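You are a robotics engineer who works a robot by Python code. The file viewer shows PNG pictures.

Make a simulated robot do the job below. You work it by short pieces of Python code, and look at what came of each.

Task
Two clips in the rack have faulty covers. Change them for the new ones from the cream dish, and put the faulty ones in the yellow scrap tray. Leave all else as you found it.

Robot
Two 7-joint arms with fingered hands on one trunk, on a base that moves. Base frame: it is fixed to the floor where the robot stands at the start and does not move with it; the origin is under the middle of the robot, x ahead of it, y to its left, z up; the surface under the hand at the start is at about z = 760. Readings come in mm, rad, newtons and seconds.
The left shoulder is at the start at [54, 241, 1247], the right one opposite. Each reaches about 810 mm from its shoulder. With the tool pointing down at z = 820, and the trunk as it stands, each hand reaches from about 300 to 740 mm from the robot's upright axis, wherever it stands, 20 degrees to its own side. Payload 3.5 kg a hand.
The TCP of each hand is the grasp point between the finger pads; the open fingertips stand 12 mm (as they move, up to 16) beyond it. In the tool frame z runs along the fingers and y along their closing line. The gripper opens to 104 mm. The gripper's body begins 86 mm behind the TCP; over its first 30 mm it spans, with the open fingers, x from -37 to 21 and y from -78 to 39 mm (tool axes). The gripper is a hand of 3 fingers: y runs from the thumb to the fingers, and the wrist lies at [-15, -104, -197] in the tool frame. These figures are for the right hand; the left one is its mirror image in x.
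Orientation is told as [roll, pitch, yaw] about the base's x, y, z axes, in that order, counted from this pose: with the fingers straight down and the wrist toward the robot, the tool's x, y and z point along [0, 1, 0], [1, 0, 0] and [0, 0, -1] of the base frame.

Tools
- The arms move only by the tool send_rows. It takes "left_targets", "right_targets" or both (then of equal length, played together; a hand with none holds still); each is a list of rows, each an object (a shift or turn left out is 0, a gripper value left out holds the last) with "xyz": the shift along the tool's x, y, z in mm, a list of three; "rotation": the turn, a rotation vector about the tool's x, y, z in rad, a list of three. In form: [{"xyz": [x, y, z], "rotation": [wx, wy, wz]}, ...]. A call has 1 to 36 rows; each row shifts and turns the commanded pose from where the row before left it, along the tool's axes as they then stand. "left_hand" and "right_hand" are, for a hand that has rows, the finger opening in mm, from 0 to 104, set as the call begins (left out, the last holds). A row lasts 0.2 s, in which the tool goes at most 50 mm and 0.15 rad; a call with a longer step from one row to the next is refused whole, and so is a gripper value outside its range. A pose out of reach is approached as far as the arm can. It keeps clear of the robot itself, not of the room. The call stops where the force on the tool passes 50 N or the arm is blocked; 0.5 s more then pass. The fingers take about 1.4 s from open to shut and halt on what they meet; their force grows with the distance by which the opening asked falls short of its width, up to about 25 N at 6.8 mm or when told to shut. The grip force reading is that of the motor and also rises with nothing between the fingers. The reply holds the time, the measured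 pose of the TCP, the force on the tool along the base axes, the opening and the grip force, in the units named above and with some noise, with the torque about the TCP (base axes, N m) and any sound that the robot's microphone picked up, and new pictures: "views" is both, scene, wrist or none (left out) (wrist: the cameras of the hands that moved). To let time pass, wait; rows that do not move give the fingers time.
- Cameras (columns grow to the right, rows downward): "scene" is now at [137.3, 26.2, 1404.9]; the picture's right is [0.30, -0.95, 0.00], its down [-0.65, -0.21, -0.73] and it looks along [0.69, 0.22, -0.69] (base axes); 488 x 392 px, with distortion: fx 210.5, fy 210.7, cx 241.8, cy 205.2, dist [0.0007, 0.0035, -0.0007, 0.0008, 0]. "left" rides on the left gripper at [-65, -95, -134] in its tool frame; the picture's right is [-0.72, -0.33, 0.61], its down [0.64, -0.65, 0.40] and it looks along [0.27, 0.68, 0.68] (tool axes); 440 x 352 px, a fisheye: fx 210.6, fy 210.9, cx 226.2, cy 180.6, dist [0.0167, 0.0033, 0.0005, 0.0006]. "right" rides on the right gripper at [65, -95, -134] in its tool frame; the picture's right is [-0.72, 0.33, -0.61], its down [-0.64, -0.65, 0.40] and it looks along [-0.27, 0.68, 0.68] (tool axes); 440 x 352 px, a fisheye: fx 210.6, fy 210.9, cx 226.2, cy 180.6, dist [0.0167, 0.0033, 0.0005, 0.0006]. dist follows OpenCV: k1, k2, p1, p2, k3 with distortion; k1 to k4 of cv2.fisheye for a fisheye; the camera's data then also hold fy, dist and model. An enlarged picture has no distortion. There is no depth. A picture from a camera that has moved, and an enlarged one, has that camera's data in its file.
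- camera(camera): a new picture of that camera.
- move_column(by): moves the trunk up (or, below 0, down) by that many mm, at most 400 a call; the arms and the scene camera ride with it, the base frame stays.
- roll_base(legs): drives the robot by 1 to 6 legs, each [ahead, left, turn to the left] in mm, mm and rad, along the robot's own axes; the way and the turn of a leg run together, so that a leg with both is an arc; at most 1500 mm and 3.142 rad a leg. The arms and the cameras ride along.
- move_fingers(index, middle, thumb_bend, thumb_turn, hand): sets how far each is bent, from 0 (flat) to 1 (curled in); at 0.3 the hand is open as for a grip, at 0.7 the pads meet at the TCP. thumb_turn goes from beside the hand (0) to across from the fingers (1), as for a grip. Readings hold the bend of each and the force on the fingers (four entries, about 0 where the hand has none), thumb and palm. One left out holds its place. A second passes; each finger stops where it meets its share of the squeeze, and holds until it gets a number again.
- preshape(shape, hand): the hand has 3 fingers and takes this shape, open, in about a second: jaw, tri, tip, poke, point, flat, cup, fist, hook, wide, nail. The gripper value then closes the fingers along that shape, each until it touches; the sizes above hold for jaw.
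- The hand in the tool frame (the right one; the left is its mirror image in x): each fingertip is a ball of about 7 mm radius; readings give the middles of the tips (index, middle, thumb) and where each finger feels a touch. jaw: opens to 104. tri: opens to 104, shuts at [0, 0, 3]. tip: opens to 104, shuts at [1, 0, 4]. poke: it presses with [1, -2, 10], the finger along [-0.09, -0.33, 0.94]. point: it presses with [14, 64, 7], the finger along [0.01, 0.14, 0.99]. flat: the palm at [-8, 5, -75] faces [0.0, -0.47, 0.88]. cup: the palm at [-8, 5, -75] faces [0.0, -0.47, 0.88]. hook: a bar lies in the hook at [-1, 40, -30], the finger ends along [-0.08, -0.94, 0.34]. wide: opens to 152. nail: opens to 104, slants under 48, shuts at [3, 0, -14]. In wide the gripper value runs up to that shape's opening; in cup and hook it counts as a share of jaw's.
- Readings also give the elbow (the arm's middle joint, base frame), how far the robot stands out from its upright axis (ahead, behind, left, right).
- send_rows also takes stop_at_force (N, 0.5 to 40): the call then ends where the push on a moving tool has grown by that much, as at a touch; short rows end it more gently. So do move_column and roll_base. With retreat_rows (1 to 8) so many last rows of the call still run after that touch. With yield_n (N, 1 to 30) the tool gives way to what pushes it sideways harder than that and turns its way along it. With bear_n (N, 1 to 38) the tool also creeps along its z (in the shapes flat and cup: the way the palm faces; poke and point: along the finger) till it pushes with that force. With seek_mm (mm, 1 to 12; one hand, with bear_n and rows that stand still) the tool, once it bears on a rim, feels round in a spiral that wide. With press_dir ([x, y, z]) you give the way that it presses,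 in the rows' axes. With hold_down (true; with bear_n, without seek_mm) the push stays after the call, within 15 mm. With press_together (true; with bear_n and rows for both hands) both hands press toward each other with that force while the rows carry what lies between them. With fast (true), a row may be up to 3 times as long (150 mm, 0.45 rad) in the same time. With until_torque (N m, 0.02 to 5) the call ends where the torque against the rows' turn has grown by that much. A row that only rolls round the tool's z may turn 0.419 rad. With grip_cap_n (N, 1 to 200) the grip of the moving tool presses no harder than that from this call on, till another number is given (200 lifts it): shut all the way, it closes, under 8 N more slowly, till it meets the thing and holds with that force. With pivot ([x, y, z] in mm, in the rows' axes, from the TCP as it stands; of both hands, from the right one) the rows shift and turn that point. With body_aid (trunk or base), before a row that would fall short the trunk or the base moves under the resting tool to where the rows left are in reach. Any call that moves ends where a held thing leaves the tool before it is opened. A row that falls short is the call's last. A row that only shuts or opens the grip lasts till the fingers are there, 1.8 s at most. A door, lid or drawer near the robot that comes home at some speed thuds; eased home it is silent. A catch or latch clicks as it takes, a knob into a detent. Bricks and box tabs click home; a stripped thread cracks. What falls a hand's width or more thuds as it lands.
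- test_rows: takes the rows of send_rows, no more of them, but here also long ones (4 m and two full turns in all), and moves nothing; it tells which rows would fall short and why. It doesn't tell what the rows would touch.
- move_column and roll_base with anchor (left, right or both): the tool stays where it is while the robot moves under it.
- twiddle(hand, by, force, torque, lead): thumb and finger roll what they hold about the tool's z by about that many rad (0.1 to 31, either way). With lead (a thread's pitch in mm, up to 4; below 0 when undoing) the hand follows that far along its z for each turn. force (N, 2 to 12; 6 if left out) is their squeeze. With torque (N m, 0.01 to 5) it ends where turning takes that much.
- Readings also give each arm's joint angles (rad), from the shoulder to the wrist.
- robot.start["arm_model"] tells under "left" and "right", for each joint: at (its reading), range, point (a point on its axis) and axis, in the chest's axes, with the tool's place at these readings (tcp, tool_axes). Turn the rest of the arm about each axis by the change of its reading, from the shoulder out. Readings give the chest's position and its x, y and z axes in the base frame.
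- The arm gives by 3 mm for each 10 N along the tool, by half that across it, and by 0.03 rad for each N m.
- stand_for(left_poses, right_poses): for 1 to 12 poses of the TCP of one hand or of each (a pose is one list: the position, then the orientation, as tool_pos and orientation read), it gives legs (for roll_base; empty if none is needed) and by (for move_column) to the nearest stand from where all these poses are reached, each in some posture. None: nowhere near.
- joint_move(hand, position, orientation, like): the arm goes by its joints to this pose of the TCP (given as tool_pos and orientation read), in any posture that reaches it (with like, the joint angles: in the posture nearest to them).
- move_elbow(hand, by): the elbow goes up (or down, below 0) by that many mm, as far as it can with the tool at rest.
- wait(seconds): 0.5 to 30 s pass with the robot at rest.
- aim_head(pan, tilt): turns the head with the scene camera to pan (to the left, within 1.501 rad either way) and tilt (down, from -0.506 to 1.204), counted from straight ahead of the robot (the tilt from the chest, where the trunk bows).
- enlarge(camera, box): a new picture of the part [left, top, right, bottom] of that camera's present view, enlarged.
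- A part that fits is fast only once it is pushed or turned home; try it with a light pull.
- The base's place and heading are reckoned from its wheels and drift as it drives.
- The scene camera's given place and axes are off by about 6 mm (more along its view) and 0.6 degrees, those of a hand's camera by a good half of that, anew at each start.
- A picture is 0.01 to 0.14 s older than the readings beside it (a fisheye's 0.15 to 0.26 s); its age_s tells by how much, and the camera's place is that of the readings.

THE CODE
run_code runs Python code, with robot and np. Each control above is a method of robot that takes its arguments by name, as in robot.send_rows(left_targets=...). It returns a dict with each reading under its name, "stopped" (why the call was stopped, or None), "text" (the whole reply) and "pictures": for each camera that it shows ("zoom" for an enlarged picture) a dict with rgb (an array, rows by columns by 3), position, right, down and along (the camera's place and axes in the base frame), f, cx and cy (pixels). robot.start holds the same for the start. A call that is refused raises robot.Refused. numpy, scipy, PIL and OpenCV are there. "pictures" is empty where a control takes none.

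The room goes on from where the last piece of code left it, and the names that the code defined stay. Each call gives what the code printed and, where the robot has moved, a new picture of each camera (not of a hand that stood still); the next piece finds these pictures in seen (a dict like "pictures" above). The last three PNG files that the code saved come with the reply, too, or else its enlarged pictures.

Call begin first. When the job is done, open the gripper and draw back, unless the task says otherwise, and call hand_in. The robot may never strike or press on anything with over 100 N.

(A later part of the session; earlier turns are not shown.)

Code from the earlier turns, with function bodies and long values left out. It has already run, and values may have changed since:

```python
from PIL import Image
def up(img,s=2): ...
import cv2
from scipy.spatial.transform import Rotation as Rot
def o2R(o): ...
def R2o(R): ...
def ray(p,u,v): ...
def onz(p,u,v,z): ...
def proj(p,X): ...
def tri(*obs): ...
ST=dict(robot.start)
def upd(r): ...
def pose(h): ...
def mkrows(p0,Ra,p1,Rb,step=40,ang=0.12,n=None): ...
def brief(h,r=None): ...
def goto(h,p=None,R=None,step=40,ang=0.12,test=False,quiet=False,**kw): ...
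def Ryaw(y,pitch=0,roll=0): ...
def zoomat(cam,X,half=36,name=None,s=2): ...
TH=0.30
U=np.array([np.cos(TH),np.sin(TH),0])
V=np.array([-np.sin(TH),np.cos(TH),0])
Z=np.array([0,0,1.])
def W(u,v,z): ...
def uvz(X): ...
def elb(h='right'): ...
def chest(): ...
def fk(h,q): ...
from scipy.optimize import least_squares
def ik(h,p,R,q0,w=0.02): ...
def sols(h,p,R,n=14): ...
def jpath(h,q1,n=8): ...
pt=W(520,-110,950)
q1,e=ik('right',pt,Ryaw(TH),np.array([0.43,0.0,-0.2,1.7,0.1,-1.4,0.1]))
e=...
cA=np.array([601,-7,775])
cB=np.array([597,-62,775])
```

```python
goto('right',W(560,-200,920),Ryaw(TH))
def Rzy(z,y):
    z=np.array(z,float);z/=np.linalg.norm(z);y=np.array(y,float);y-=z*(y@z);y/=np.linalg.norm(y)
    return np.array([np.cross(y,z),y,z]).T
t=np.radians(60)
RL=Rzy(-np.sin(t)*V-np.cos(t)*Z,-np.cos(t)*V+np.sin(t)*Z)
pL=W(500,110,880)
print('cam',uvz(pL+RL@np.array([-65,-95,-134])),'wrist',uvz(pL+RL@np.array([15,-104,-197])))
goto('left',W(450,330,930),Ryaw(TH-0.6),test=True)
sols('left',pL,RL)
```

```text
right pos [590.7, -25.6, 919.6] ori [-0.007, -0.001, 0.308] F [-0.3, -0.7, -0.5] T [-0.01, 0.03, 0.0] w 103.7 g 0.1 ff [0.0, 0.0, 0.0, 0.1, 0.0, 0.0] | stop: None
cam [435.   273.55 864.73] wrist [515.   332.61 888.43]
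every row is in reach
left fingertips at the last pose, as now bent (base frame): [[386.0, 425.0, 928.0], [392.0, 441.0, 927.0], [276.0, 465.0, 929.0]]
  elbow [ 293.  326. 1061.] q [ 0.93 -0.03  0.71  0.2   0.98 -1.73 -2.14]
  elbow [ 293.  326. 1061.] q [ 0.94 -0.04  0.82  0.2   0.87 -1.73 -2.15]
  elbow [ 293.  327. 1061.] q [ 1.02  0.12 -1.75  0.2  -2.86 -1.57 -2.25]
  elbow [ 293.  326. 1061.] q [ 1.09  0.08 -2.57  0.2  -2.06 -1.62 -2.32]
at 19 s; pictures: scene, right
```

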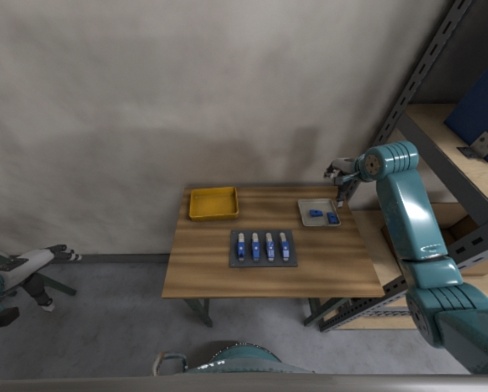

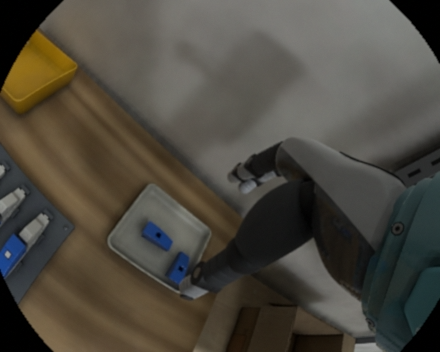

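```python
t=np.radians(55);a_=np.radians(60)
D=np.cos(a_)*U-np.sin(a_)*V
RL=Rzy(np.sin(t)*D-np.cos(t)*Z,np.cos(t)*D+np.sin(t)*Z)
camL=W(425,225,865)
pL=camL-RL@np.array([-65,-95,-134])
print('tcp',uvz(pL),'wrist',uvz(pL+RL@np.array([15,-104,-197])),'thumb',uvz(pL+RL@np.array([0,-68,5])))
goto('left',W(450,330,930),Ryaw(TH-0.6)); elb('left')
goto('left',pL+30*Z,RL,test=True)
```

```text
tcp [563.42 115.25 865.96] wrist [465.9  314.16 893.76] thumb [545.97 145.48 807.39]
left pos [331.3, 447.7, 930.8] ori [0.0, 0.001, -0.3] F [-1.1, -0.2, 0.2] T [-0.01, -0.05, 0.0] w 103.5 g 0.1 ff [0.0, 0.0, 0.0, 0.1, 0.0, 0.0] | stop: None
left elbow uvz [ 130.52  498.07 1018.5 ] dist to post 910.0 q [0.309, 0.656, -0.159, 2.058, 0.857, -1.414, -0.115]
every row is in reach
left fingertips at the last pose, as now bent (base frame): [[527.0, 248.0, 942.0], [540.0, 260.0, 942.0], [482.0, 299.0, 846.0]]
at 21 s; pictures: scene, left
```

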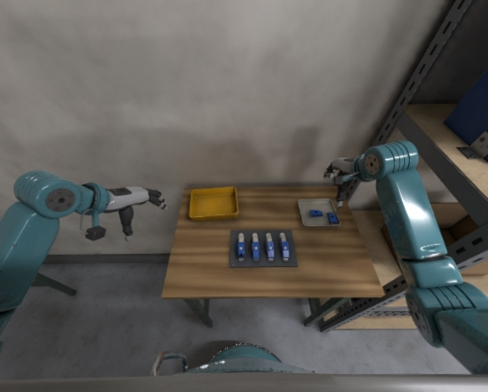

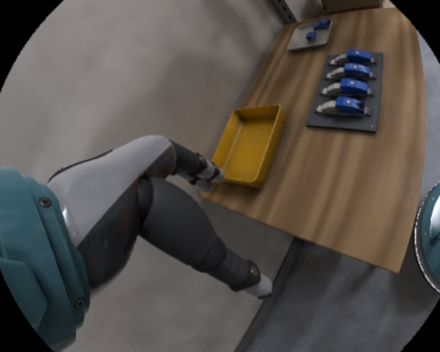

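```python
goto('left',pL+40*Z,RL,left_hand=5); 
goto('left',pL,RL,step=20); elb('left')
b1=np.array([388.8,206.8,782])
zL1=zoomat('left',b1,48,'a.png')
zL2=zoomat('left',b1+20*U,25,'b.png')
```

```text
left pos [505.6, 275.4, 906.3] ori [0.007, -0.965, -0.751] F [-0.2, 0.2, 0.2] T [-0.01, 0.02, 0.0] w 6.5 g 0.1 ff [0.0, 0.1, 0.0, 0.0, 0.0, 0.0] | stop: None
left pos [503.3, 277.9, 866.5] ori [-0.009, -0.958, -0.738] F [-0.1, -0.5, -0.8] T [0.01, -0.01, -0.01] w 4.5 g 0.0 ff [0.0, 0.0, 0.1, 0.0, 0.0, 0.0] | stop: None
left elbow uvz [201.39 335.99 981.9 ] dist to post 737.0 q [0.503, 0.07, -0.14, 0.958, 1.878, -0.984, -1.848]
at 24 s; pictures: scene, left, a.png, b.png
```

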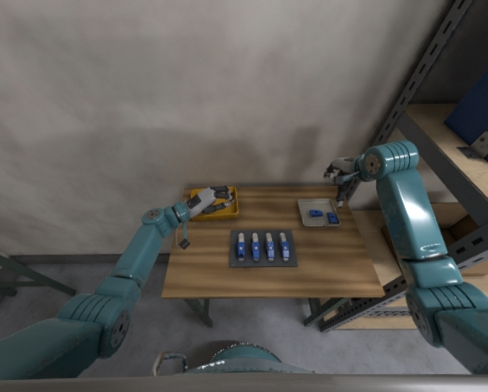

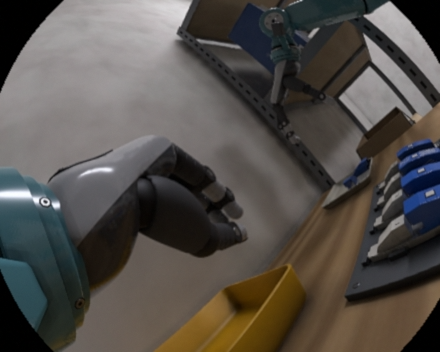

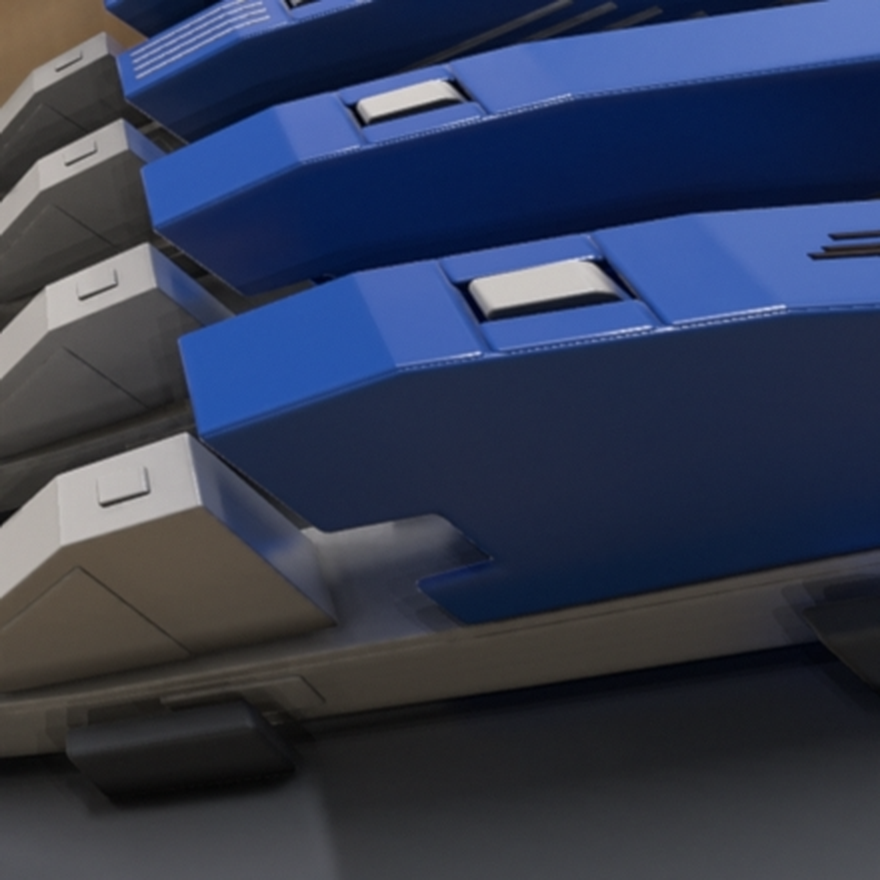

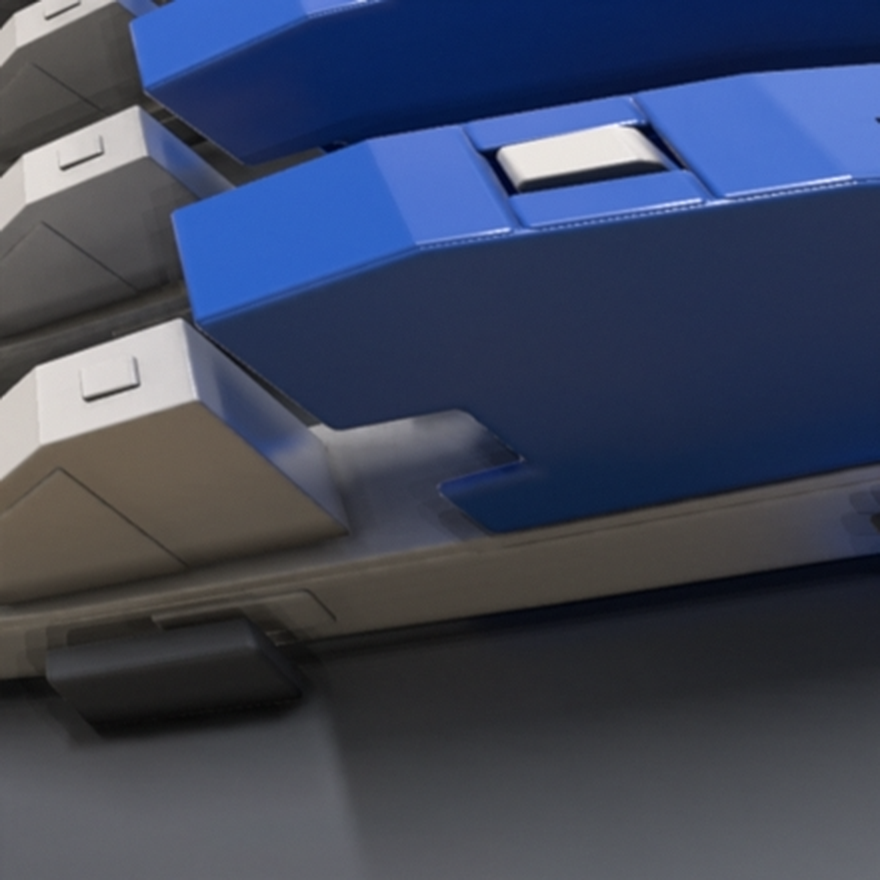

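```python
def rect(z,X,span,upv=Z,N=880,gain=1.0):
    """virtual pinhole camera at z's place looking at X; span = mm across at X"""
    o=np.array(z['position'],float);a=np.array(X,float)-o;d=np.linalg.norm(a);a/=d
    dn=-(upv-a*(upv@a));dn/=np.linalg.norm(dn);rt=np.cross(dn,a)
    f=N*d/span;c=(N-1)/2
    Kv=np.array([[f,0,c],[0,f,c],[0,0,1]]);Rv=np.array([rt,dn,a])
    Kz=np.array([[z['f'],0,z['cx']],[0,z['f'],z['cy']],[0,0,1]]);Rz_=np.array([z['right'],z['down'],z['along']])
    H=Kz@Rz_@Rv.T@np.linalg.inv(Kv)
    img=cv2.warpPerspective(z['rgb'],H,(N,N),flags=cv2.INTER_CUBIC|cv2.WARP_INVERSE_MAP)
    if gain!=1: img=(255*(img/255.)**(1/gain)).astype(np.uint8)
    return dict(position=o,right=rt,down=dn,along=a,f=f,cx=c,cy=c,rgb=img)
def look(cam,X,span=80,name=None,upv=Z,gain=1.3,N=880):
    p=robot.camera(camera=cam)['pictures'][cam]
    d=np.linalg.norm(np.array(X)-p['position'])
    half=max(8,0.55*span/d*p['f'])
    u,v=proj(p,X);Wd,H=(488,392) if cam=='scene' else (440,352)
    box=[int(max(0,u-half)),int(max(0,v-half)),int(min(Wd,u+half+1)),int(min(H,v+half+1))]
    z=robot.enlarge(camera=cam,box=box)['pictures']['zoom']
    vz=rect(z,X,span,upv,N=N,gain=gain)
    if cam!='scene': vz['tp'],vz['tR']=pose(cam)
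    if name: Image.fromarray(vz['rgb']).save(name)
    return vz
RR=Ryaw(TH+np.pi/2)
goto('right',W(500,-130,910),Ryaw(TH+0.8)); elb()
goto('right',W(440,-20,870),RR,test=True)
```

```text
right pos [519.1, 23.5, 911.1] ori [-0.002, 0.003, 1.101] F [-0.5, -0.2, -0.4] T [0.01, -0.05, 0.01] w 103.7 g 0.0 ff [0.1, 0.0, 0.1, 0.1, 0.1, 0.0] | stop: None
right elbow uvz [ 188.86 -289.23 1008.8 ] dist to post 173.0 q [0.525, 0.45, -0.262, 1.74, 0.848, -1.435, -0.421]
every row is in reach
right fingertips at the last pose, as now bent (base frame): [[404.0, 164.0, 867.0], [420.0, 170.0, 866.0], [444.0, 54.0, 868.0]]
at 26 s; pictures: scene, right
```

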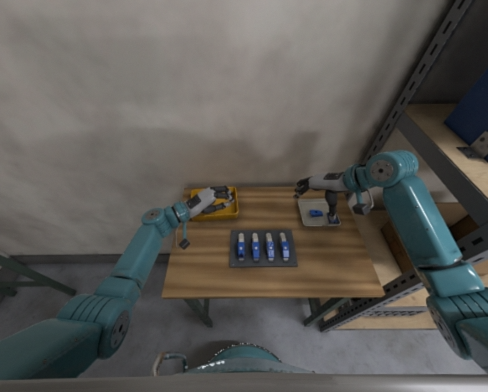

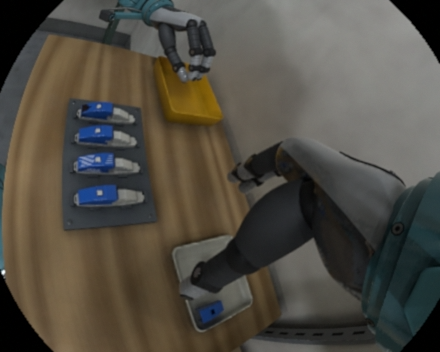

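```python
goto('right',W(470,-30,850),RR); elb()
B=[np.array(x) for x in ([388.81,206.78,789.5],[401.53,162.54,790],[414.85,118.39,790],[429.73,73.72,790])]
print([uvz(x) for x in B])
v4=look('right',B[3]-8*Z,110,'a.png'); v3=look('right',B[2]-8*Z,110,'b.png'); v12=look('right',(B[0]+B[1])/2-8*Z,130,'c.png')
```

```text
right pos [457.7, 109.5, 849.9] ori [0.002, -0.003, 1.872] F [-0.2, -0.3, 0.4] T [0.0, 0.0, -0.01] w 103.7 g 0.0 ff [0.0, 0.0, 0.0, 0.1, 0.1, 0.0] | stop: None
right elbow uvz [ 228.03 -240.43 1012.1 ] dist to post 181.0 q [0.667, 0.309, -0.529, 1.407, 1.11, -1.482, -1.094]
[array([432.55,  82.64, 789.5 ]), array([431.63,  36.62, 790.  ]), array([431.31,  -9.49, 790.  ]), array([432.32, -56.57, 790.  ])]
at 28 s; pictures: scene, right, a.png, b.png, c.png
```

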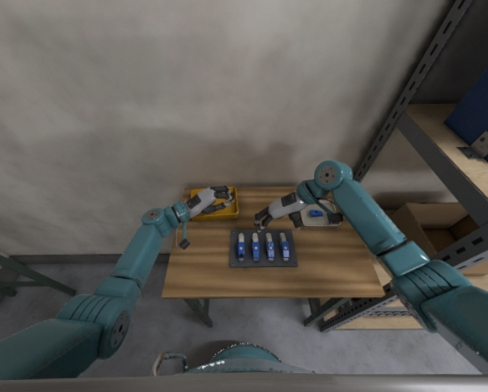

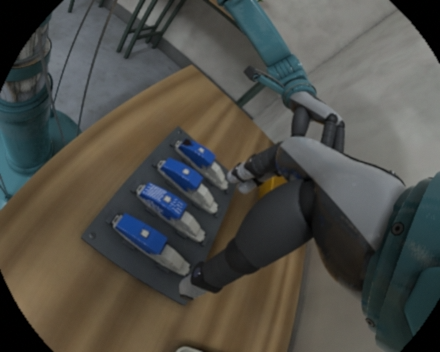

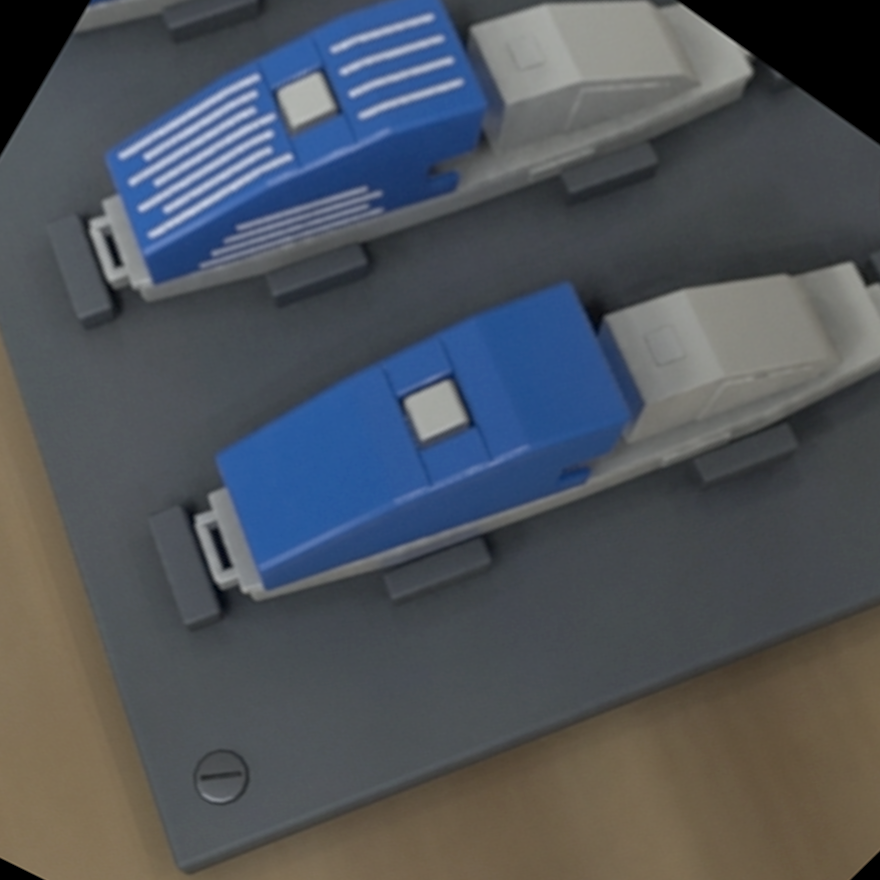

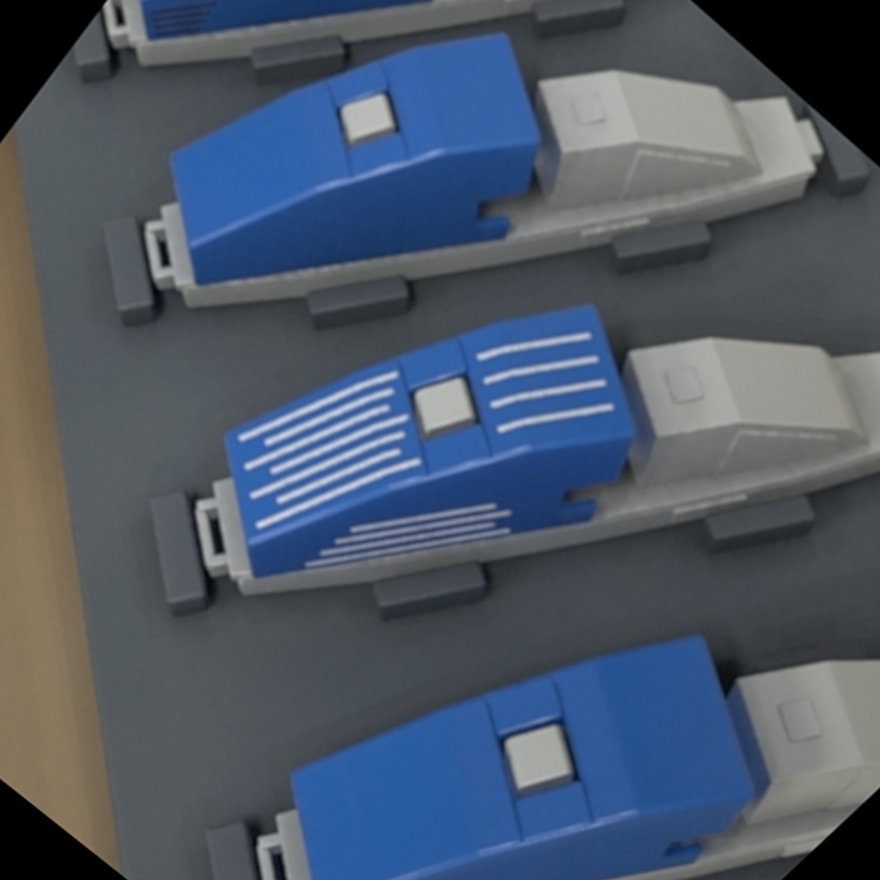

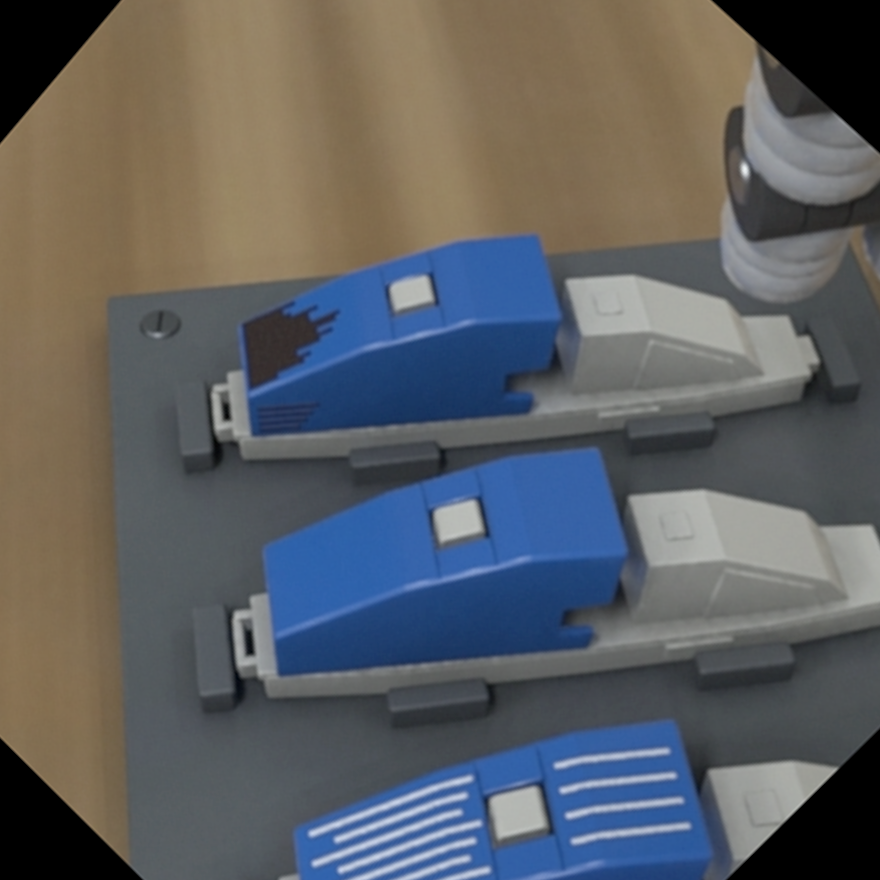

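```python
goto('left',W(480,260,930),Ryaw(TH-1.0),quiet=True); elb('left')
def findpost(vz):
    im=vz['rgb'].astype(float);N=im.shape[0]
    g=cv2.GaussianBlur(im,(0,0),1.5)
    red=g[...,0]
    c=N//2;r=int(N*0.3)
    mx=np.percentile(red[c-r:c+r,c-r:c+r],97)
    m=((red>mx*0.82)&(g[...,2]<red*1.25)).astype(np.uint8)
    m=cv2.morphologyEx(m,cv2.MORPH_OPEN,np.ones((21,21),np.uint8))
    n,lab,st,ce=cv2.connectedComponentsWithStats(m)
    if n<2: return None
    i=1+np.argmin(np.linalg.norm(ce[1:]-c,axis=1))
    return ce[i],st[i,4],lab==i
OBS=[];TILES=[]
def meanpose(h,n=3):
    ps=[];os_=[]
    for i in range(n):
        r=upd(robot.wait(seconds=0.5)); ps.append(r[h+'_tool_pos']); os_.append(o2R(r[h+'_orientation']))
    return np.mean(ps,0),Rot.from_matrix(os_).mean().as_matrix()
def obsposts(h,idx=range(4)):
    tp,tR=meanpose(h);row=[]
    for i in range(4):
        if i not in idx: row.append(np.zeros((220,220,3),np.uint8)); continue
        vz=look(h,B[i],24,N=300,gain=1)
        f=findpost(vz);im=vz['rgb'].copy()
        if f is not None:
            o,d=ray(vz,*f[0]); OBS.append(dict(h=h,i=i,o=o,d=d,tp=tp,tR=tR,area=f[1],k=len(TILES)))
            cs,_=cv2.findContours(f[2].astype(np.uint8),0,1);cv2.drawContours(im,cs,-1,(255,0,0),1)
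        row.append(cv2.resize(im,(220,220)))
    TILES.append(np.hstack(row))
obsposts('right')
for p,y in [(W(480,30,840),1.57),(W(470,-40,840),0.8),(W(500,-70,835),0.0),(W(450,30,900),2.0)]:
    goto('right',p,Ryaw(TH+y),quiet=True); elb(); obsposts('right')
Image.fromarray(np.vstack(TILES)).save('a.png')
print([(o['k'],o['i'],o['area']) for o in OBS])
```

```text
left elbow uvz [ 205.35  498.37 1057.2 ] dist to post 897.0 q [0.67, 0.689, -0.571, 1.813, 1.126, -1.293, -0.358]
right elbow uvz [ 243.81 -200.61 1016.4 ] dist to post 208.0 q [0.717, 0.171, -0.6, 1.288, 1.03, -1.407, -1.063]
right elbow uvz [ 162.69 -246.28  981.  ] dist to post 220.0 q [0.415, 0.333, -0.468, 1.745, 0.632, -1.253, -0.288]
right elbow uvz [ 155.25 -212.47  965.5 ] dist to post 249.0 q [0.365, 0.202, -0.469, 1.766, 0.003, -1.337, 0.504]
right elbow uvz [ 278.   -213.59 1057.3 ] dist to post 184.0 q [0.909, 0.237, -0.789, 1.332, 1.33, -1.609, -1.236]
[(0, 0, np.int32(3182)), (0, 1, np.int32(3612)), (0, 2, np.int32(4030)), (0, 3, np.int32(4332)), (1, 0, np.int32(3688)), (1, 1, np.int32(4120)), (1, 2, np.int32(4410)), (1, 3, np.int32(4569)), (2, 0, np.int32(3666)), (2, 1, np.int32(4032)), (2, 2, np.int32(4400)), (2, 3, np.int32(4885)), (3, 0, np.int32(4451)), (3, 1, np.int32(4620)), (3, 2, np.int32(4842)), (3, 3, np.int32(4119)), (4, 0, np.int32(3920)), (4, 1, np.int32(4274)), (4, 2, np.int32(4542)), (4, 3, np.int32(4661))]
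at 46 s; pictures: scene, right, left, a.png
```

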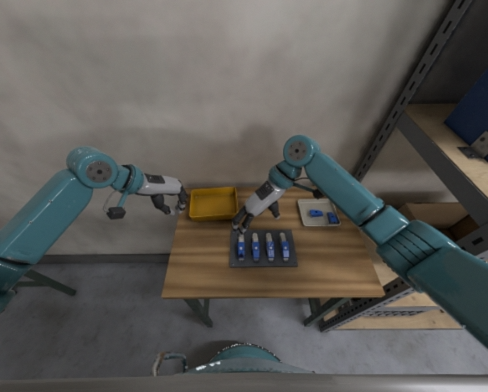

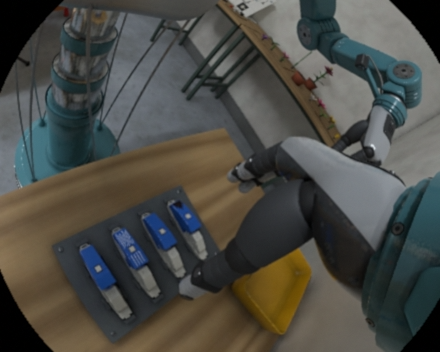

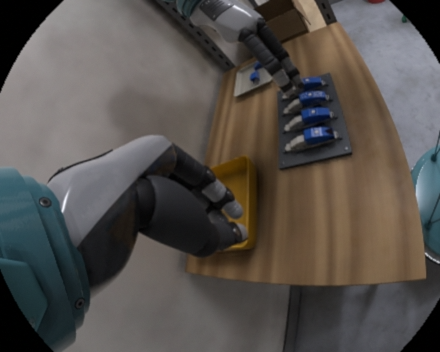

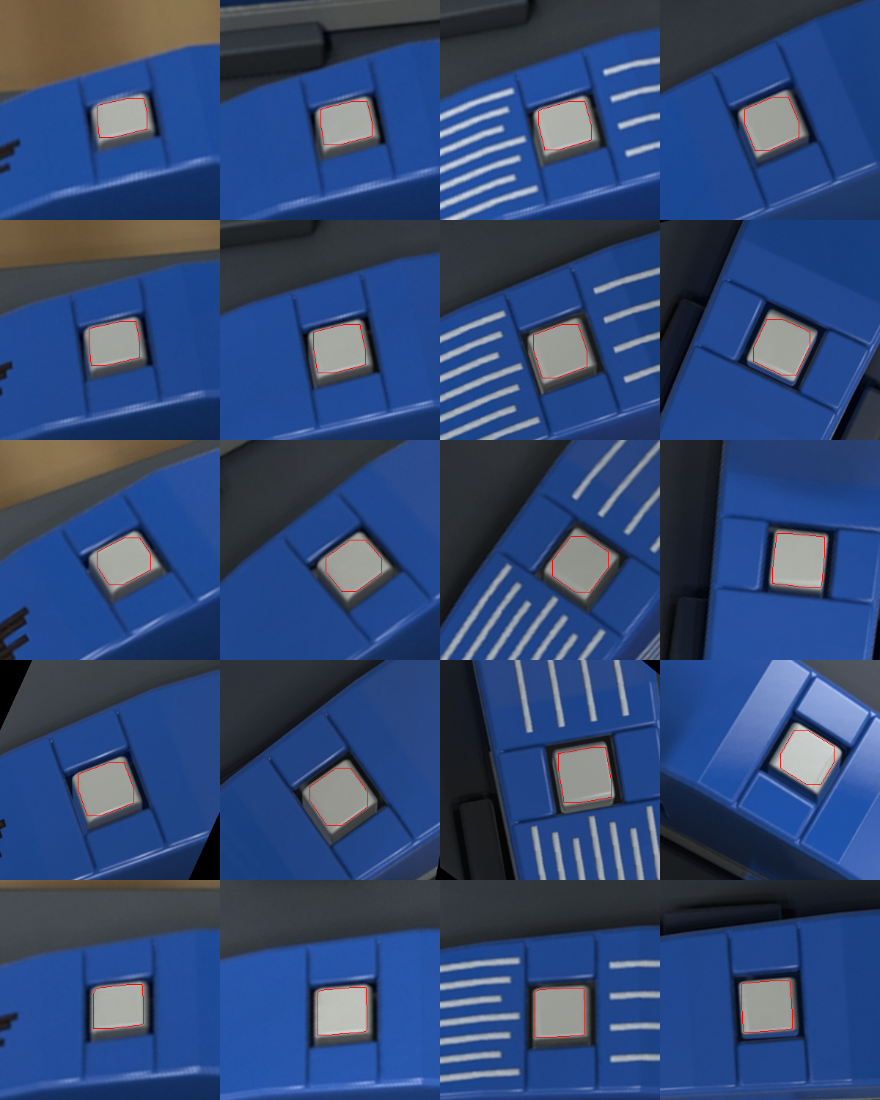

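```python
def ba(obs,hands=('right',)):
    def f(x,pr=True):
        res=[]
        for o in obs:
            j=12+6*hands.index(o['h'])
            dt=o['tR']@x[j:j+3];dR=Rot.from_rotvec(o['tR']@x[j+3:j+6]).as_matrix()
            d=dR@o['d'];w=x[3*o['i']:3*o['i']+3]-(o['o']+dt)
            res+=list((w-d*(w@d))/0.3)
        if pr:
            for k in range(len(hands)):
                j=12+6*k;res+=list(x[j:j+3]/2.5)+list(x[j+3:j+6]/0.006)
        return np.array(res)
    x0=np.r_[np.concatenate(B),np.zeros(6*len(hands))]
    s=least_squares(f,x0,x_scale='jac')
    sd=np.sqrt(np.diag(np.linalg.inv(s.jac.T@s.jac)))
    return s.x,sd,f(s.x,False).reshape(-1,3)*0.3
x,sd,res=ba(OBS)
for i in range(4): print(uvz(x[3*i:3*i+3]),sd[3*i:3*i+3])
print('dt',x[12:15],sd[12:15],'dr mrad',x[15:18]*1000,sd[15:18]*1000)
print(np.linalg.norm(res,axis=1))
for k in range(3):
    p=robot.camera(camera='right')['pictures']['right']; print(p['position'],p['along'].round(4).tolist())
```

```text
[430.8   79.5  793.41] [0.35 0.61 2.71]
[430.68  33.64 793.36] [0.26 0.4  2.65]
[430.47 -12.14 793.29] [0.2  0.25 2.62]
[430.34 -57.91 793.26] [0.2  0.18 2.6 ]
dt [ 0.37 -0.32  0.15] [0.6  0.6  2.48] dr mrad [-6.61  1.07 -8.96] [2.97 2.62 2.49]
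[0.05 0.04 0.06 0.08 0.3  0.21 0.23 0.31 0.29 0.1  0.15 0.31 0.13 0.06 0.03 0.1  0.2  0.08 0.16 0.25]
[ 435.4   48.9 1034.9] [-0.2555, 0.6892, -0.6781]
[ 435.4   48.9 1034.9] [-0.2555, 0.6892, -0.6781]
[ 435.4   48.9 1034.9] [-0.2555, 0.6892, -0.6781]
at 46 s; pictures: none, as the robot has not moved
```

```python
B=[x[3*i:3*i+3].copy() for i in range(4)]
TILES=[]
for p,R in [(W(500,10,850),Rot.from_rotvec(0.45*U).as_matrix()@RR),(W(455,-20,850),Rot.from_rotvec(-0.5*V).as_matrix()@Ryaw(TH+1.2)),(W(460,-30,860),Rot.from_rotvec(-0.25*U).as_matrix()@Ryaw(TH+1.2))]:
    goto('right',p,R); elb(); obsposts('right')
Image.fromarray(np.vstack(TILES)).save('a.png')
x,sd,res=ba(OBS)
for i in range(4): print(uvz(x[3*i:3*i+3]),sd[3*i:3*i+3])
print('dt',x[12:15],sd[12:15],'dr mrad',x[15:18]*1000,sd[15:18]*1000)
print(np.linalg.norm(res,axis=1))
```

```text
right pos [476.0, 157.7, 848.2] ori [0.005, -0.453, 1.868] F [0.0, 0.2, -0.8] T [-0.01, 0.01, 0.02] w 103.7 g 0.1 ff [0.1, 0.1, 0.0, 0.1, 0.0, 0.1] | stop: None
right elbow uvz [ 244.53 -223.65 1021.8 ] dist to post 187.0 q [0.724, 0.248, -0.485, 1.004, 1.566, -1.326, -1.51]
right pos [439.1, 114.7, 850.4] ori [-0.475, -0.179, 1.535] F [0.0, -0.7, 1.2] T [0.03, 0.0, -0.01] w 103.7 g 0.1 ff [0.0, 0.0, 0.1, 0.0, 0.0, 0.0] | stop: None
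right elbow uvz [ 103.17 -270.16  970.1 ] dist to post 256.0 q [0.195, 0.412, -0.504, 1.955, 0.588, -0.892, -0.791]
right pos [446.9, 107.9, 860.0] ori [-0.09, 0.233, 1.494] F [0.3, 0.2, 0.8] T [0.03, -0.03, 0.03] w 103.7 g 0.1 ff [0.0, 0.1, 0.0, 0.0, 0.1, 0.1] | stop: None
right elbow uvz [ 212.83 -227.66 1001.6 ] dist to post 200.0 q [0.593, 0.269, -0.583, 1.681, 0.667, -1.55, -0.574]
[431.76  80.33 795.94] [0.29 0.37 0.43]
[431.28  34.36 795.71] [0.22 0.27 0.42]
[430.72 -11.69 795.56] [0.17 0.19 0.43]
[430.21 -57.78 795.44] [0.17 0.16 0.45]
dt [ 2.24 -0.09 -3.21] [0.48 0.49 0.57] dr mrad [-5.82 -4.83 -0.61] [2.4  2.18 1.94]
[0.2  0.17 0.13 0.14 0.8  0.73 0.7  0.64 0.08 0.24 0.33 0.45 0.06 0.1  0.1  0.1  0.39 0.31 0.17 0.09 1.01 0.85 0.7  0.55 0.32 0.15 0.14 0.33 0.34 0.39 0.48
 0.58]
at 55 s; pictures: scene, right, a.png
```

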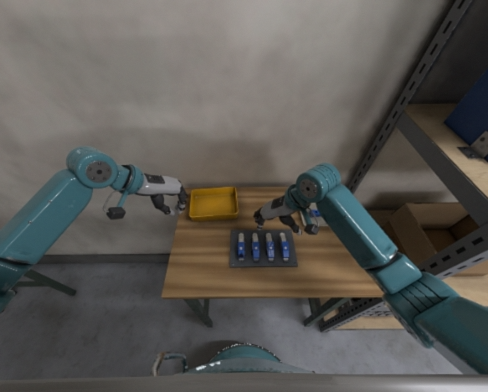

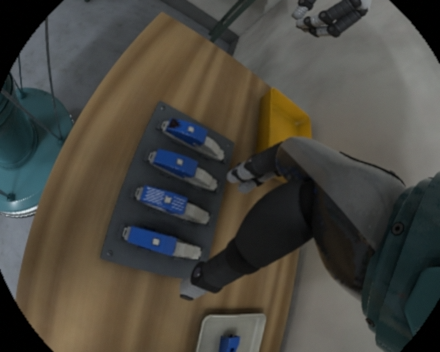

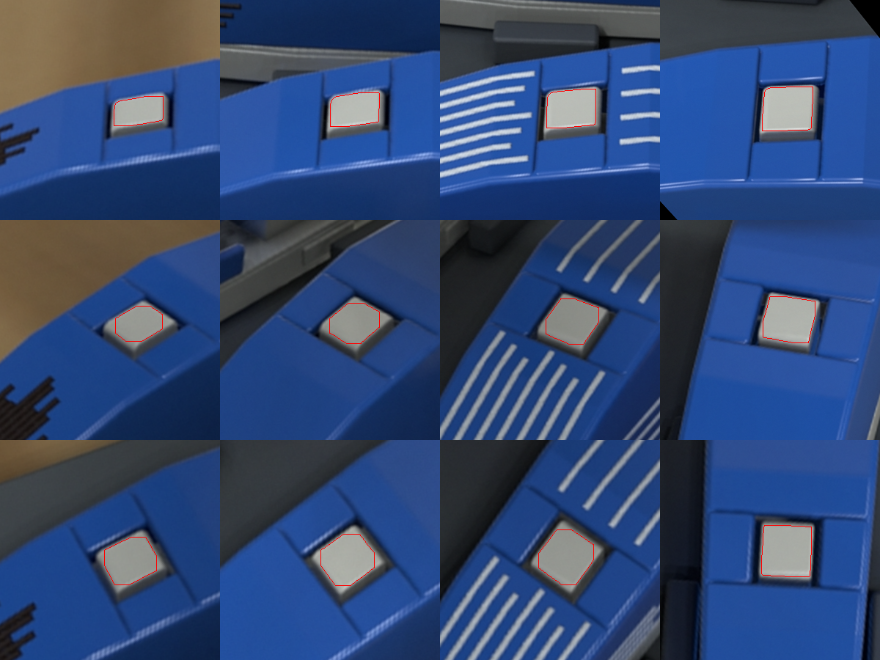

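```python
B=[x[3*i:3*i+3].copy() for i in range(4)]
CAL={'right':(x[12:15].copy(),x[15:18].copy())}
def corr(p,cam):
    if cam not in CAL: return p
    tp,tR=pose(cam);dt,dr=CAL[cam];dR=Rot.from_rotvec(tR@dr).as_matrix()
    q=dict(p);q['position']=np.array(p['position'])+tR@dt
    for k in('right','down','along'): q[k]=dR@np.array(p[k])
    return q
def look(cam,X,span=80,name=None,upv=Z,gain=1.3,N=880,cover=0.62):
    p=corr(robot.camera(camera=cam)['pictures'][cam],cam)
    d=np.linalg.norm(np.array(X)-p['position'])
    half=max(8,cover*span/d*p['f'])
    u,v=proj(p,X);Wd,H=(488,392) if cam=='scene' else (440,352)
    box=[int(max(0,u-half)),int(max(0,v-half)),int(min(Wd,u+half+1)),int(min(H,v+half+1))]
    z=corr(robot.enlarge(camera=cam,box=box)['pictures']['zoom'],cam)
    vz=rect(z,X,span,upv,N=N,gain=gain)
    if cam!='scene': vz['tp'],vz['tR']=pose(cam)
    if name: Image.fromarray(vz['rgb']).save(name)
    return vz
goto('right',W(490,-80,830),Ryaw(TH))
m1=look('right',B[2]-10*Z,70,'a.png',upv=V)
goto('right',W(490,-60,850),Rot.from_rotvec(0.4*U).as_matrix()@RR)
m2=look('right',B[2]-10*Z,70,'b.png')
```

```text
right pos [492.5, 68.1, 829.9] ori [0.003, 0.0, 0.301] F [0.4, -0.3, -0.8] T [0.02, -0.02, -0.03] w 103.7 g 0.0 ff [0.1, 0.0, 0.0, 0.0, 0.1, 0.0] | stop: None
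right pos [485.0, 88.7, 850.7] ori [-0.001, -0.397, 1.875] F [-1.3, 0.2, -0.1] T [-0.01, 0.04, -0.01] w 103.7 g 0.0 ff [0.0, 0.0, 0.0, 0.1, 0.0, 0.0] | stop: None
at 61 s; pictures: scene, right, a.png, b.png
```

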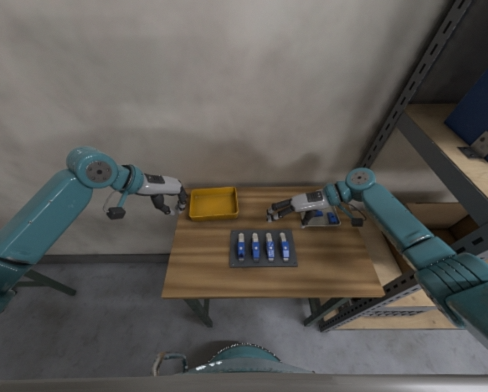

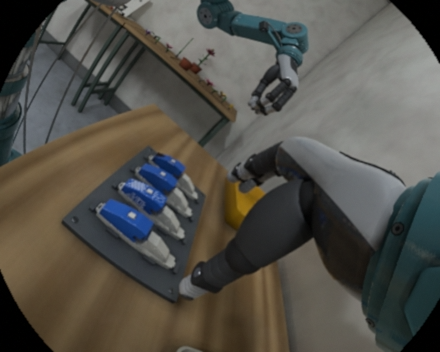

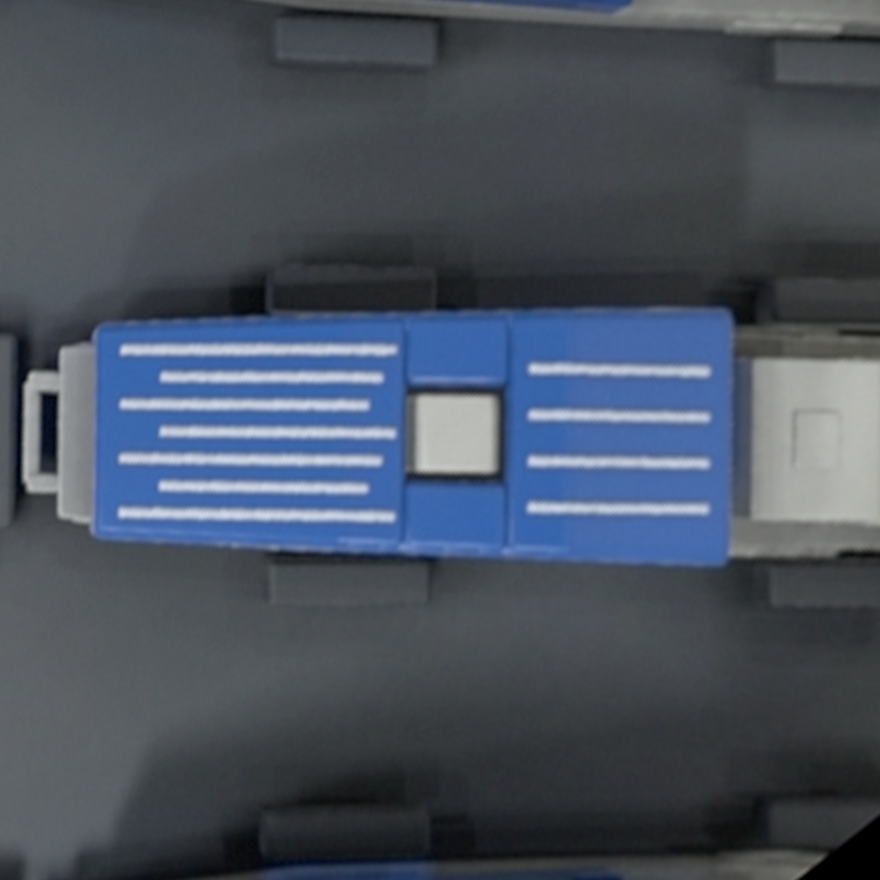

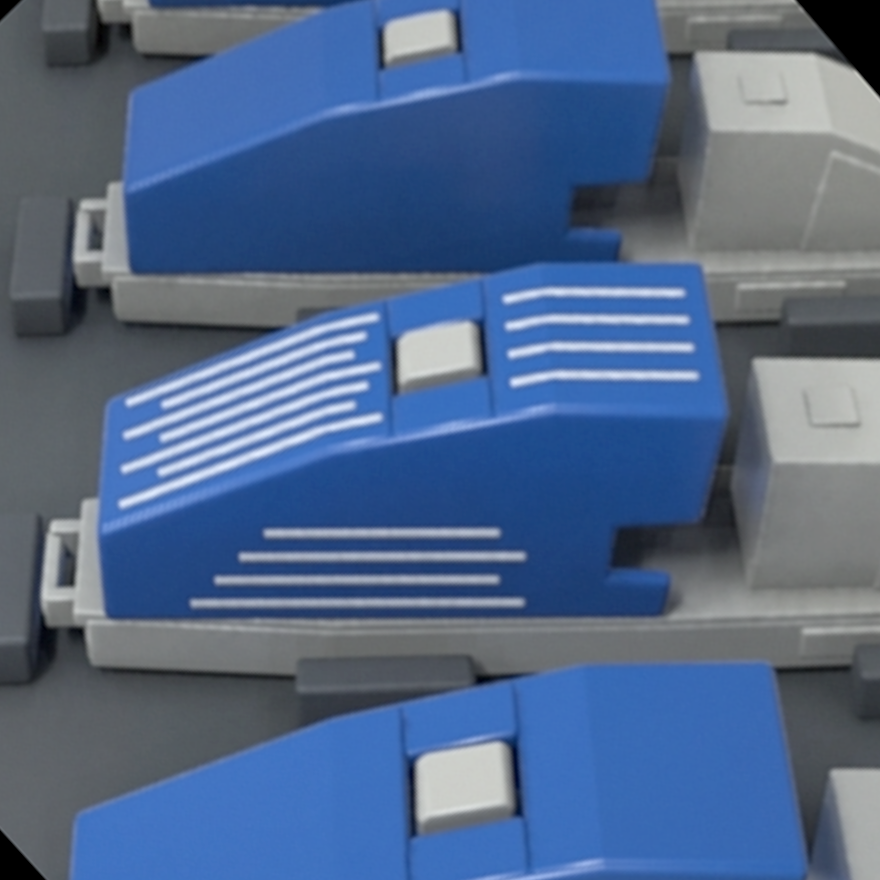

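```python
pc,e=tri((m1,457,434),(m2,439,350)); print('post',uvz(pc),e)
for n,(p1,p2) in dict(frontR=((728,567),(728,418)),frontL=((733,309),(700,264)),rearR=((92,540),(101,530)),rearL=((96,323),(107,401)),bandRR=((403,550),(392,438)),bandFR=((508,555),(494,417)),bandRL=((406,318),(385,302)),bandFL=((511,314),(483,279)),nub=((816,440),(832,405))).items():
    X,e=tri((m1,*p1),(m2,*p2)); print(n,uvz(X)-uvz(pc),e)
def onv(p,u,v,vv):
    o,d=ray(p,u,v); return o+d*(vv-o@V)/(d@V)
for n,(u,v,dv) in dict(rearbot=(107,617,-9),frontbot=(667,615,-9.7),notchtop=(702,522,-9.7),notchin=(612,527,-9.7),basebot=(200,669,-9.7),ridge=(553,407,-9.7),knee=(335,450,-9.5)).items():
    print(n,uvz(onv(m2,u,v,pc@V+dv))-uvz(pc))
```

```text
post [430.53 -11.33 794.21] [0.17, 0.17]
frontR [ 21.32 -10.24   0.71] [0.24, 0.24]
frontL [21.53  9.7   0.65] [0.01, 0.01]
rearR [-26.77  -8.19 -10.53] [0.32, 0.32]
rearL [-26.77   8.75 -11.13] [0.0, 0.0]
bandRR [-3.9  -8.83 -1.51] [0.15, 0.15]
bandFR [ 3.81 -9.19  0.57] [0.14, 0.14]
bandRL [-3.81  8.84 -1.75] [0.03, 0.03]
bandFL [4.04 9.14 0.08] [0.02, 0.02]
nub [31.11 -0.34 -6.25] [0.27, 0.27]
rearbot [-26.52  -9.   -18.89]
frontbot [ 17.94  -9.7  -19.65]
notchtop [20.22 -9.7  -9.95]
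notchin [ 13.22  -9.7  -10.23]
basebot [-19.4   -9.7  -24.15]
ridge [ 8.35 -9.7   1.85]
knee [-8.1  -9.5  -1.96]
at 61 s; pictures: none, as the robot has not moved
```

```python
def scan(h,p,yaws,q0):
    q=np.array(q0)
    for y in yaws:
        q,e=ik(h,p,Ryaw(TH+np.radians(y)),q,w=0.004)
        print('  yaw',y,'err %.3f'%e,'elbow',uvz(fk(h,q)[2][3]).round(),'q',q)
q0=[0.45,0.2,-0.4,1.7,0,-1.3,0.4]
for nm,p in [('clip3',W(430,-12,790)),('clip1',W(430,80,790)),('spot',W(400,-150,785))]:
    print(nm); scan('right',p,[0,-30,-60,-90],q0); scan('right',p,[45,90,120,135,150],q0)
print('dishB'); scan('right',W(552,-236,785),[0,45,75,90],q0);scan('right',W(552,-236,785),[-45,-90,-100],q0)
```

```text
clip3
  yaw 0 err 0.000 elbow [  92. -176.  946.] q [ 0.16  0.1  -0.56  1.82 -0.23 -1.28  0.59]
  yaw -30 err 0.000 elbow [  93. -114.  950.] q [ 0.16 -0.11 -0.54  1.7  -0.62 -1.47  1.01]
  yaw -60 err 0.000 elbow [119. -62. 968.] q [ 0.25 -0.3  -0.47  1.47 -0.84 -1.68  1.43]
  yaw -90 err 0.000 elbow [166. -35. 996.] q [ 0.43 -0.4  -0.35  1.18 -0.85 -1.89  1.9 ]
  yaw 45 err 0.000 elbow [ 136. -254.  971.] q [ 0.32  0.37 -0.62  1.76  0.53 -1.08 -0.16]
  yaw 90 err 0.000 elbow [ 197. -245.  994.] q [ 0.55  0.33 -0.63  1.44  1.09 -1.32 -1.1 ]
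  yaw 120 err 0.000 elbow [ 245. -215. 1020.] q [ 0.74  0.24 -0.73  1.14  1.22 -1.56 -1.61]
  yaw 135 err 0.000 elbow [ 266. -195. 1036.] q [ 0.83  0.17 -0.8   0.98  1.23 -1.66 -1.85]
  yaw 150 err 0.000 elbow [ 283. -171. 1053.] q [ 0.92  0.1  -0.88  0.83  1.21 -1.75 -2.09]
clip1
  yaw 0 err 0.000 elbow [ 114. -115.  953.] q [ 0.24 -0.09 -0.71  1.63 -0.4  -1.3   0.72]
  yaw -30 err 0.000 elbow [119. -61. 968.] q [ 0.26 -0.28 -0.68  1.44 -0.72 -1.5   1.18]
  yaw -60 err 0.000 elbow [160. -28. 997.] q [ 0.43 -0.4  -0.67  1.13 -0.73 -1.76  1.71]
  yaw -90 err 0.000 elbow [ 239.  -23. 1054.] q [ 0.81 -0.4  -0.97  0.69 -0.02 -1.93  2.43]
  yaw 45 err 0.000 elbow [ 157. -188.  963.] q [ 0.39  0.15 -0.74  1.64  0.33 -1.11 -0.04]
  yaw 90 err 0.000 elbow [ 214. -183.  992.] q [ 0.6   0.13 -0.72  1.33  0.94 -1.27 -0.99]
  yaw 120 err 0.000 elbow [ 259. -148. 1027.] q [ 0.79  0.02 -0.77  0.98  1.12 -1.49 -1.54]
  yaw 135 err 0.000 elbow [ 279. -120. 1052.] q [ 0.9  -0.07 -0.81  0.75  1.15 -1.58 -1.82]
  yaw 150 err 0.000 elbow [ 296.  -77. 1089.] q [ 1.03 -0.22 -0.86  0.41  1.14 -1.63 -2.15]
spot
  yaw 0 err 0.000 elbow [  36. -267.  962.] q [-0.05  0.39 -0.29  2.01  0.06 -1.15  0.44]
  yaw -30 err 0.000 elbow [  36. -189.  944.] q [-0.04  0.12 -0.27  1.97 -0.39 -1.36  0.81]
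  yaw -60 err 0.000 elbow [  64. -126.  945.] q [ 0.05 -0.09 -0.24  1.83 -0.71 -1.57  1.18]
  yaw -90 err 0.000 elbow [109. -84. 959.] q [ 0.2  -0.25 -0.14  1.62 -0.89 -1.78  1.55]
  yaw 45 err 0.000 elbow [  76. -335.  999.] q [ 0.1   0.64 -0.34  1.85  0.86 -1.   -0.43]
  yaw 90 err 0.000 elbow [ 145. -324. 1009.] q [ 0.38  0.61 -0.43  1.52  1.28 -1.37 -1.32]
  yaw 120 err 0.000 elbow [ 197. -303. 1022.] q [ 0.59  0.54 -0.59  1.3   1.32 -1.64 -1.77]
  yaw 135 err 0.000 elbow [ 219. -289. 1030.] q [ 0.68  0.49 -0.68  1.2   1.3  -1.75 -1.98]
  yaw 150 err 0.000 elbow [ 238. -276. 1037.] q [ 0.76  0.45 -0.78  1.13  1.27 -1.84 -2.19]
dishB
  yaw 0 err 0.000 elbow [ 169. -274.  991.] q [ 0.44  0.4  -0.24  1.37  0.36 -0.99  0.15]
  yaw 45 err 0.000 elbow [ 215. -281. 1021.] q [ 0.63  0.42 -0.17  1.01  0.98 -1.14 -1.02]
  yaw 75 err 0.009 elbow [ 304. -254. 1109.] q [ 1.07  0.32 -0.18  0.2   1.03 -1.3  -1.84]
  yaw 90 err 0.165 elbow [ 308. -250. 1113.] q [ 1.1   0.31 -0.25  0.2   1.02 -1.39 -2.02]
  yaw -45 err 0.000 elbow [ 190. -206.  981.] q [ 0.49  0.16 -0.2   1.32 -0.3  -1.29  0.97]
  yaw -90 err 0.000 elbow [ 262. -158. 1030.] q [ 0.78 -0.   -0.15  0.83 -0.55 -1.58  1.7 ]
  yaw -100 err 0.000 elbow [ 286. -151. 1056.] q [ 0.9  -0.03 -0.11  0.61 -0.56 -1.59  1.87]
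at 61 s; pictures: none, as the robot has not moved
```

```python
THr=TH-0.008
RR=Ryaw(THr+np.pi/2)
Ur=np.array([np.cos(THr),np.sin(THr),0]);Vr=np.array([-np.sin(THr),np.cos(THr),0])
P1=W(431.2,80.0,795);P3=W(430.6,-11.7,795)
goto('right',P1-2*Ur+35*Z,RR,right_hand=33)
upd(robot.wait(seconds=0.6)); goto('right',P1-2*Ur+25*Z,RR); print(ST['right_fingertips'],uvz(ST['right_tool_pos'])); elb()
t=np.radians(42);a_=np.radians(72)
D=np.cos(a_)*U-np.sin(a_)*V
RLo=Rzy(np.sin(t)*D-np.cos(t)*Z,np.cos(t)*D+np.sin(t)*Z)
camL=W(440,265,880)
pLo=camL-RLo@np.array([-65,-95,-134])
print('tcp',uvz(pLo),'wrist',uvz(pLo+RLo@np.array([15,-104,-197])))
goto('left',pLo,RLo,test=True)
```

```text
right pos [386.7, 203.6, 830.2] ori [0.004, 0.005, 1.861] F [0.0, 0.0, 1.3] T [-0.03, 0.0, 0.04] w 35.8 g 4.6 ff [0.0, 0.0, 0.0, 0.1, 0.1, 0.0] | stop: None
right pos [385.7, 203.1, 818.4] ori [-0.005, 0.001, 1.862] F [-0.5, 0.1, 0.1] T [-0.02, 0.01, -0.02] w 32.6 g 0.0 ff [0.0, 0.0, 0.0, 0.1, 0.1, 0.1] | stop: None
[[6.3, 23.1, 4.5], [-10.9, 22.7, 4.0], [-0.4, -24.0, 3.1]] [428.49  80.05 818.4 ]
right elbow uvz [ 237.78 -214.66 1014.6 ] dist to post 198.0 q [0.717, 0.25, -0.916, 1.44, 1.079, -1.194, -0.819]
tcp [551.34 132.67 843.99] wrist [500.99 336.17 920.8 ]
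every row is in reach
left fingertips at the last pose, as now bent (base frame): [[488.0, 278.0, 846.0], [502.0, 288.0, 846.0], [484.0, 294.0, 834.0]]
at 64 s; pictures: scene, right
```

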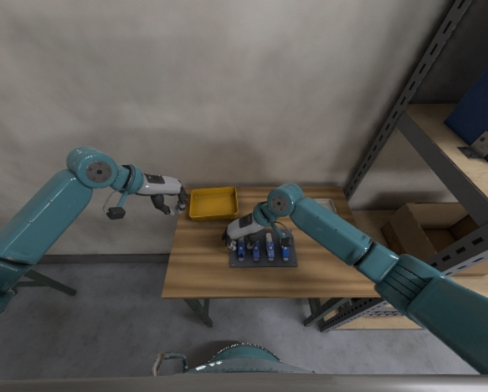

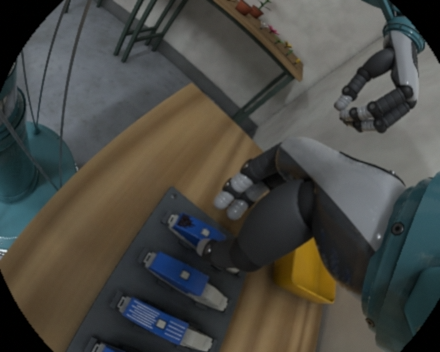

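```python
goto('left',pLo,RLo,step=25); elb('left')
s=look('scene',P1+15*Z,150,'a.png'); l=look('left',P1+5*Z,130,'b.png'); r_=look('right',P1,110,'c.png')
```

```text
left pos [485.6, 290.6, 842.6] ori [0.006, -0.737, -0.955] F [0.1, 0.4, -0.1] T [-0.01, 0.01, 0.01] w 4.6 g 0.1 ff [0.0, 0.0, 0.0, 0.0, 0.0, 0.1] | stop: None
left elbow uvz [ 234.57  363.41 1005.4 ] dist to post 759.0 q [0.651, 0.19, -0.353, 0.848, 1.822, -1.084, -1.73]
at 66 s; pictures: scene, left, a.png, b.png, c.png
```

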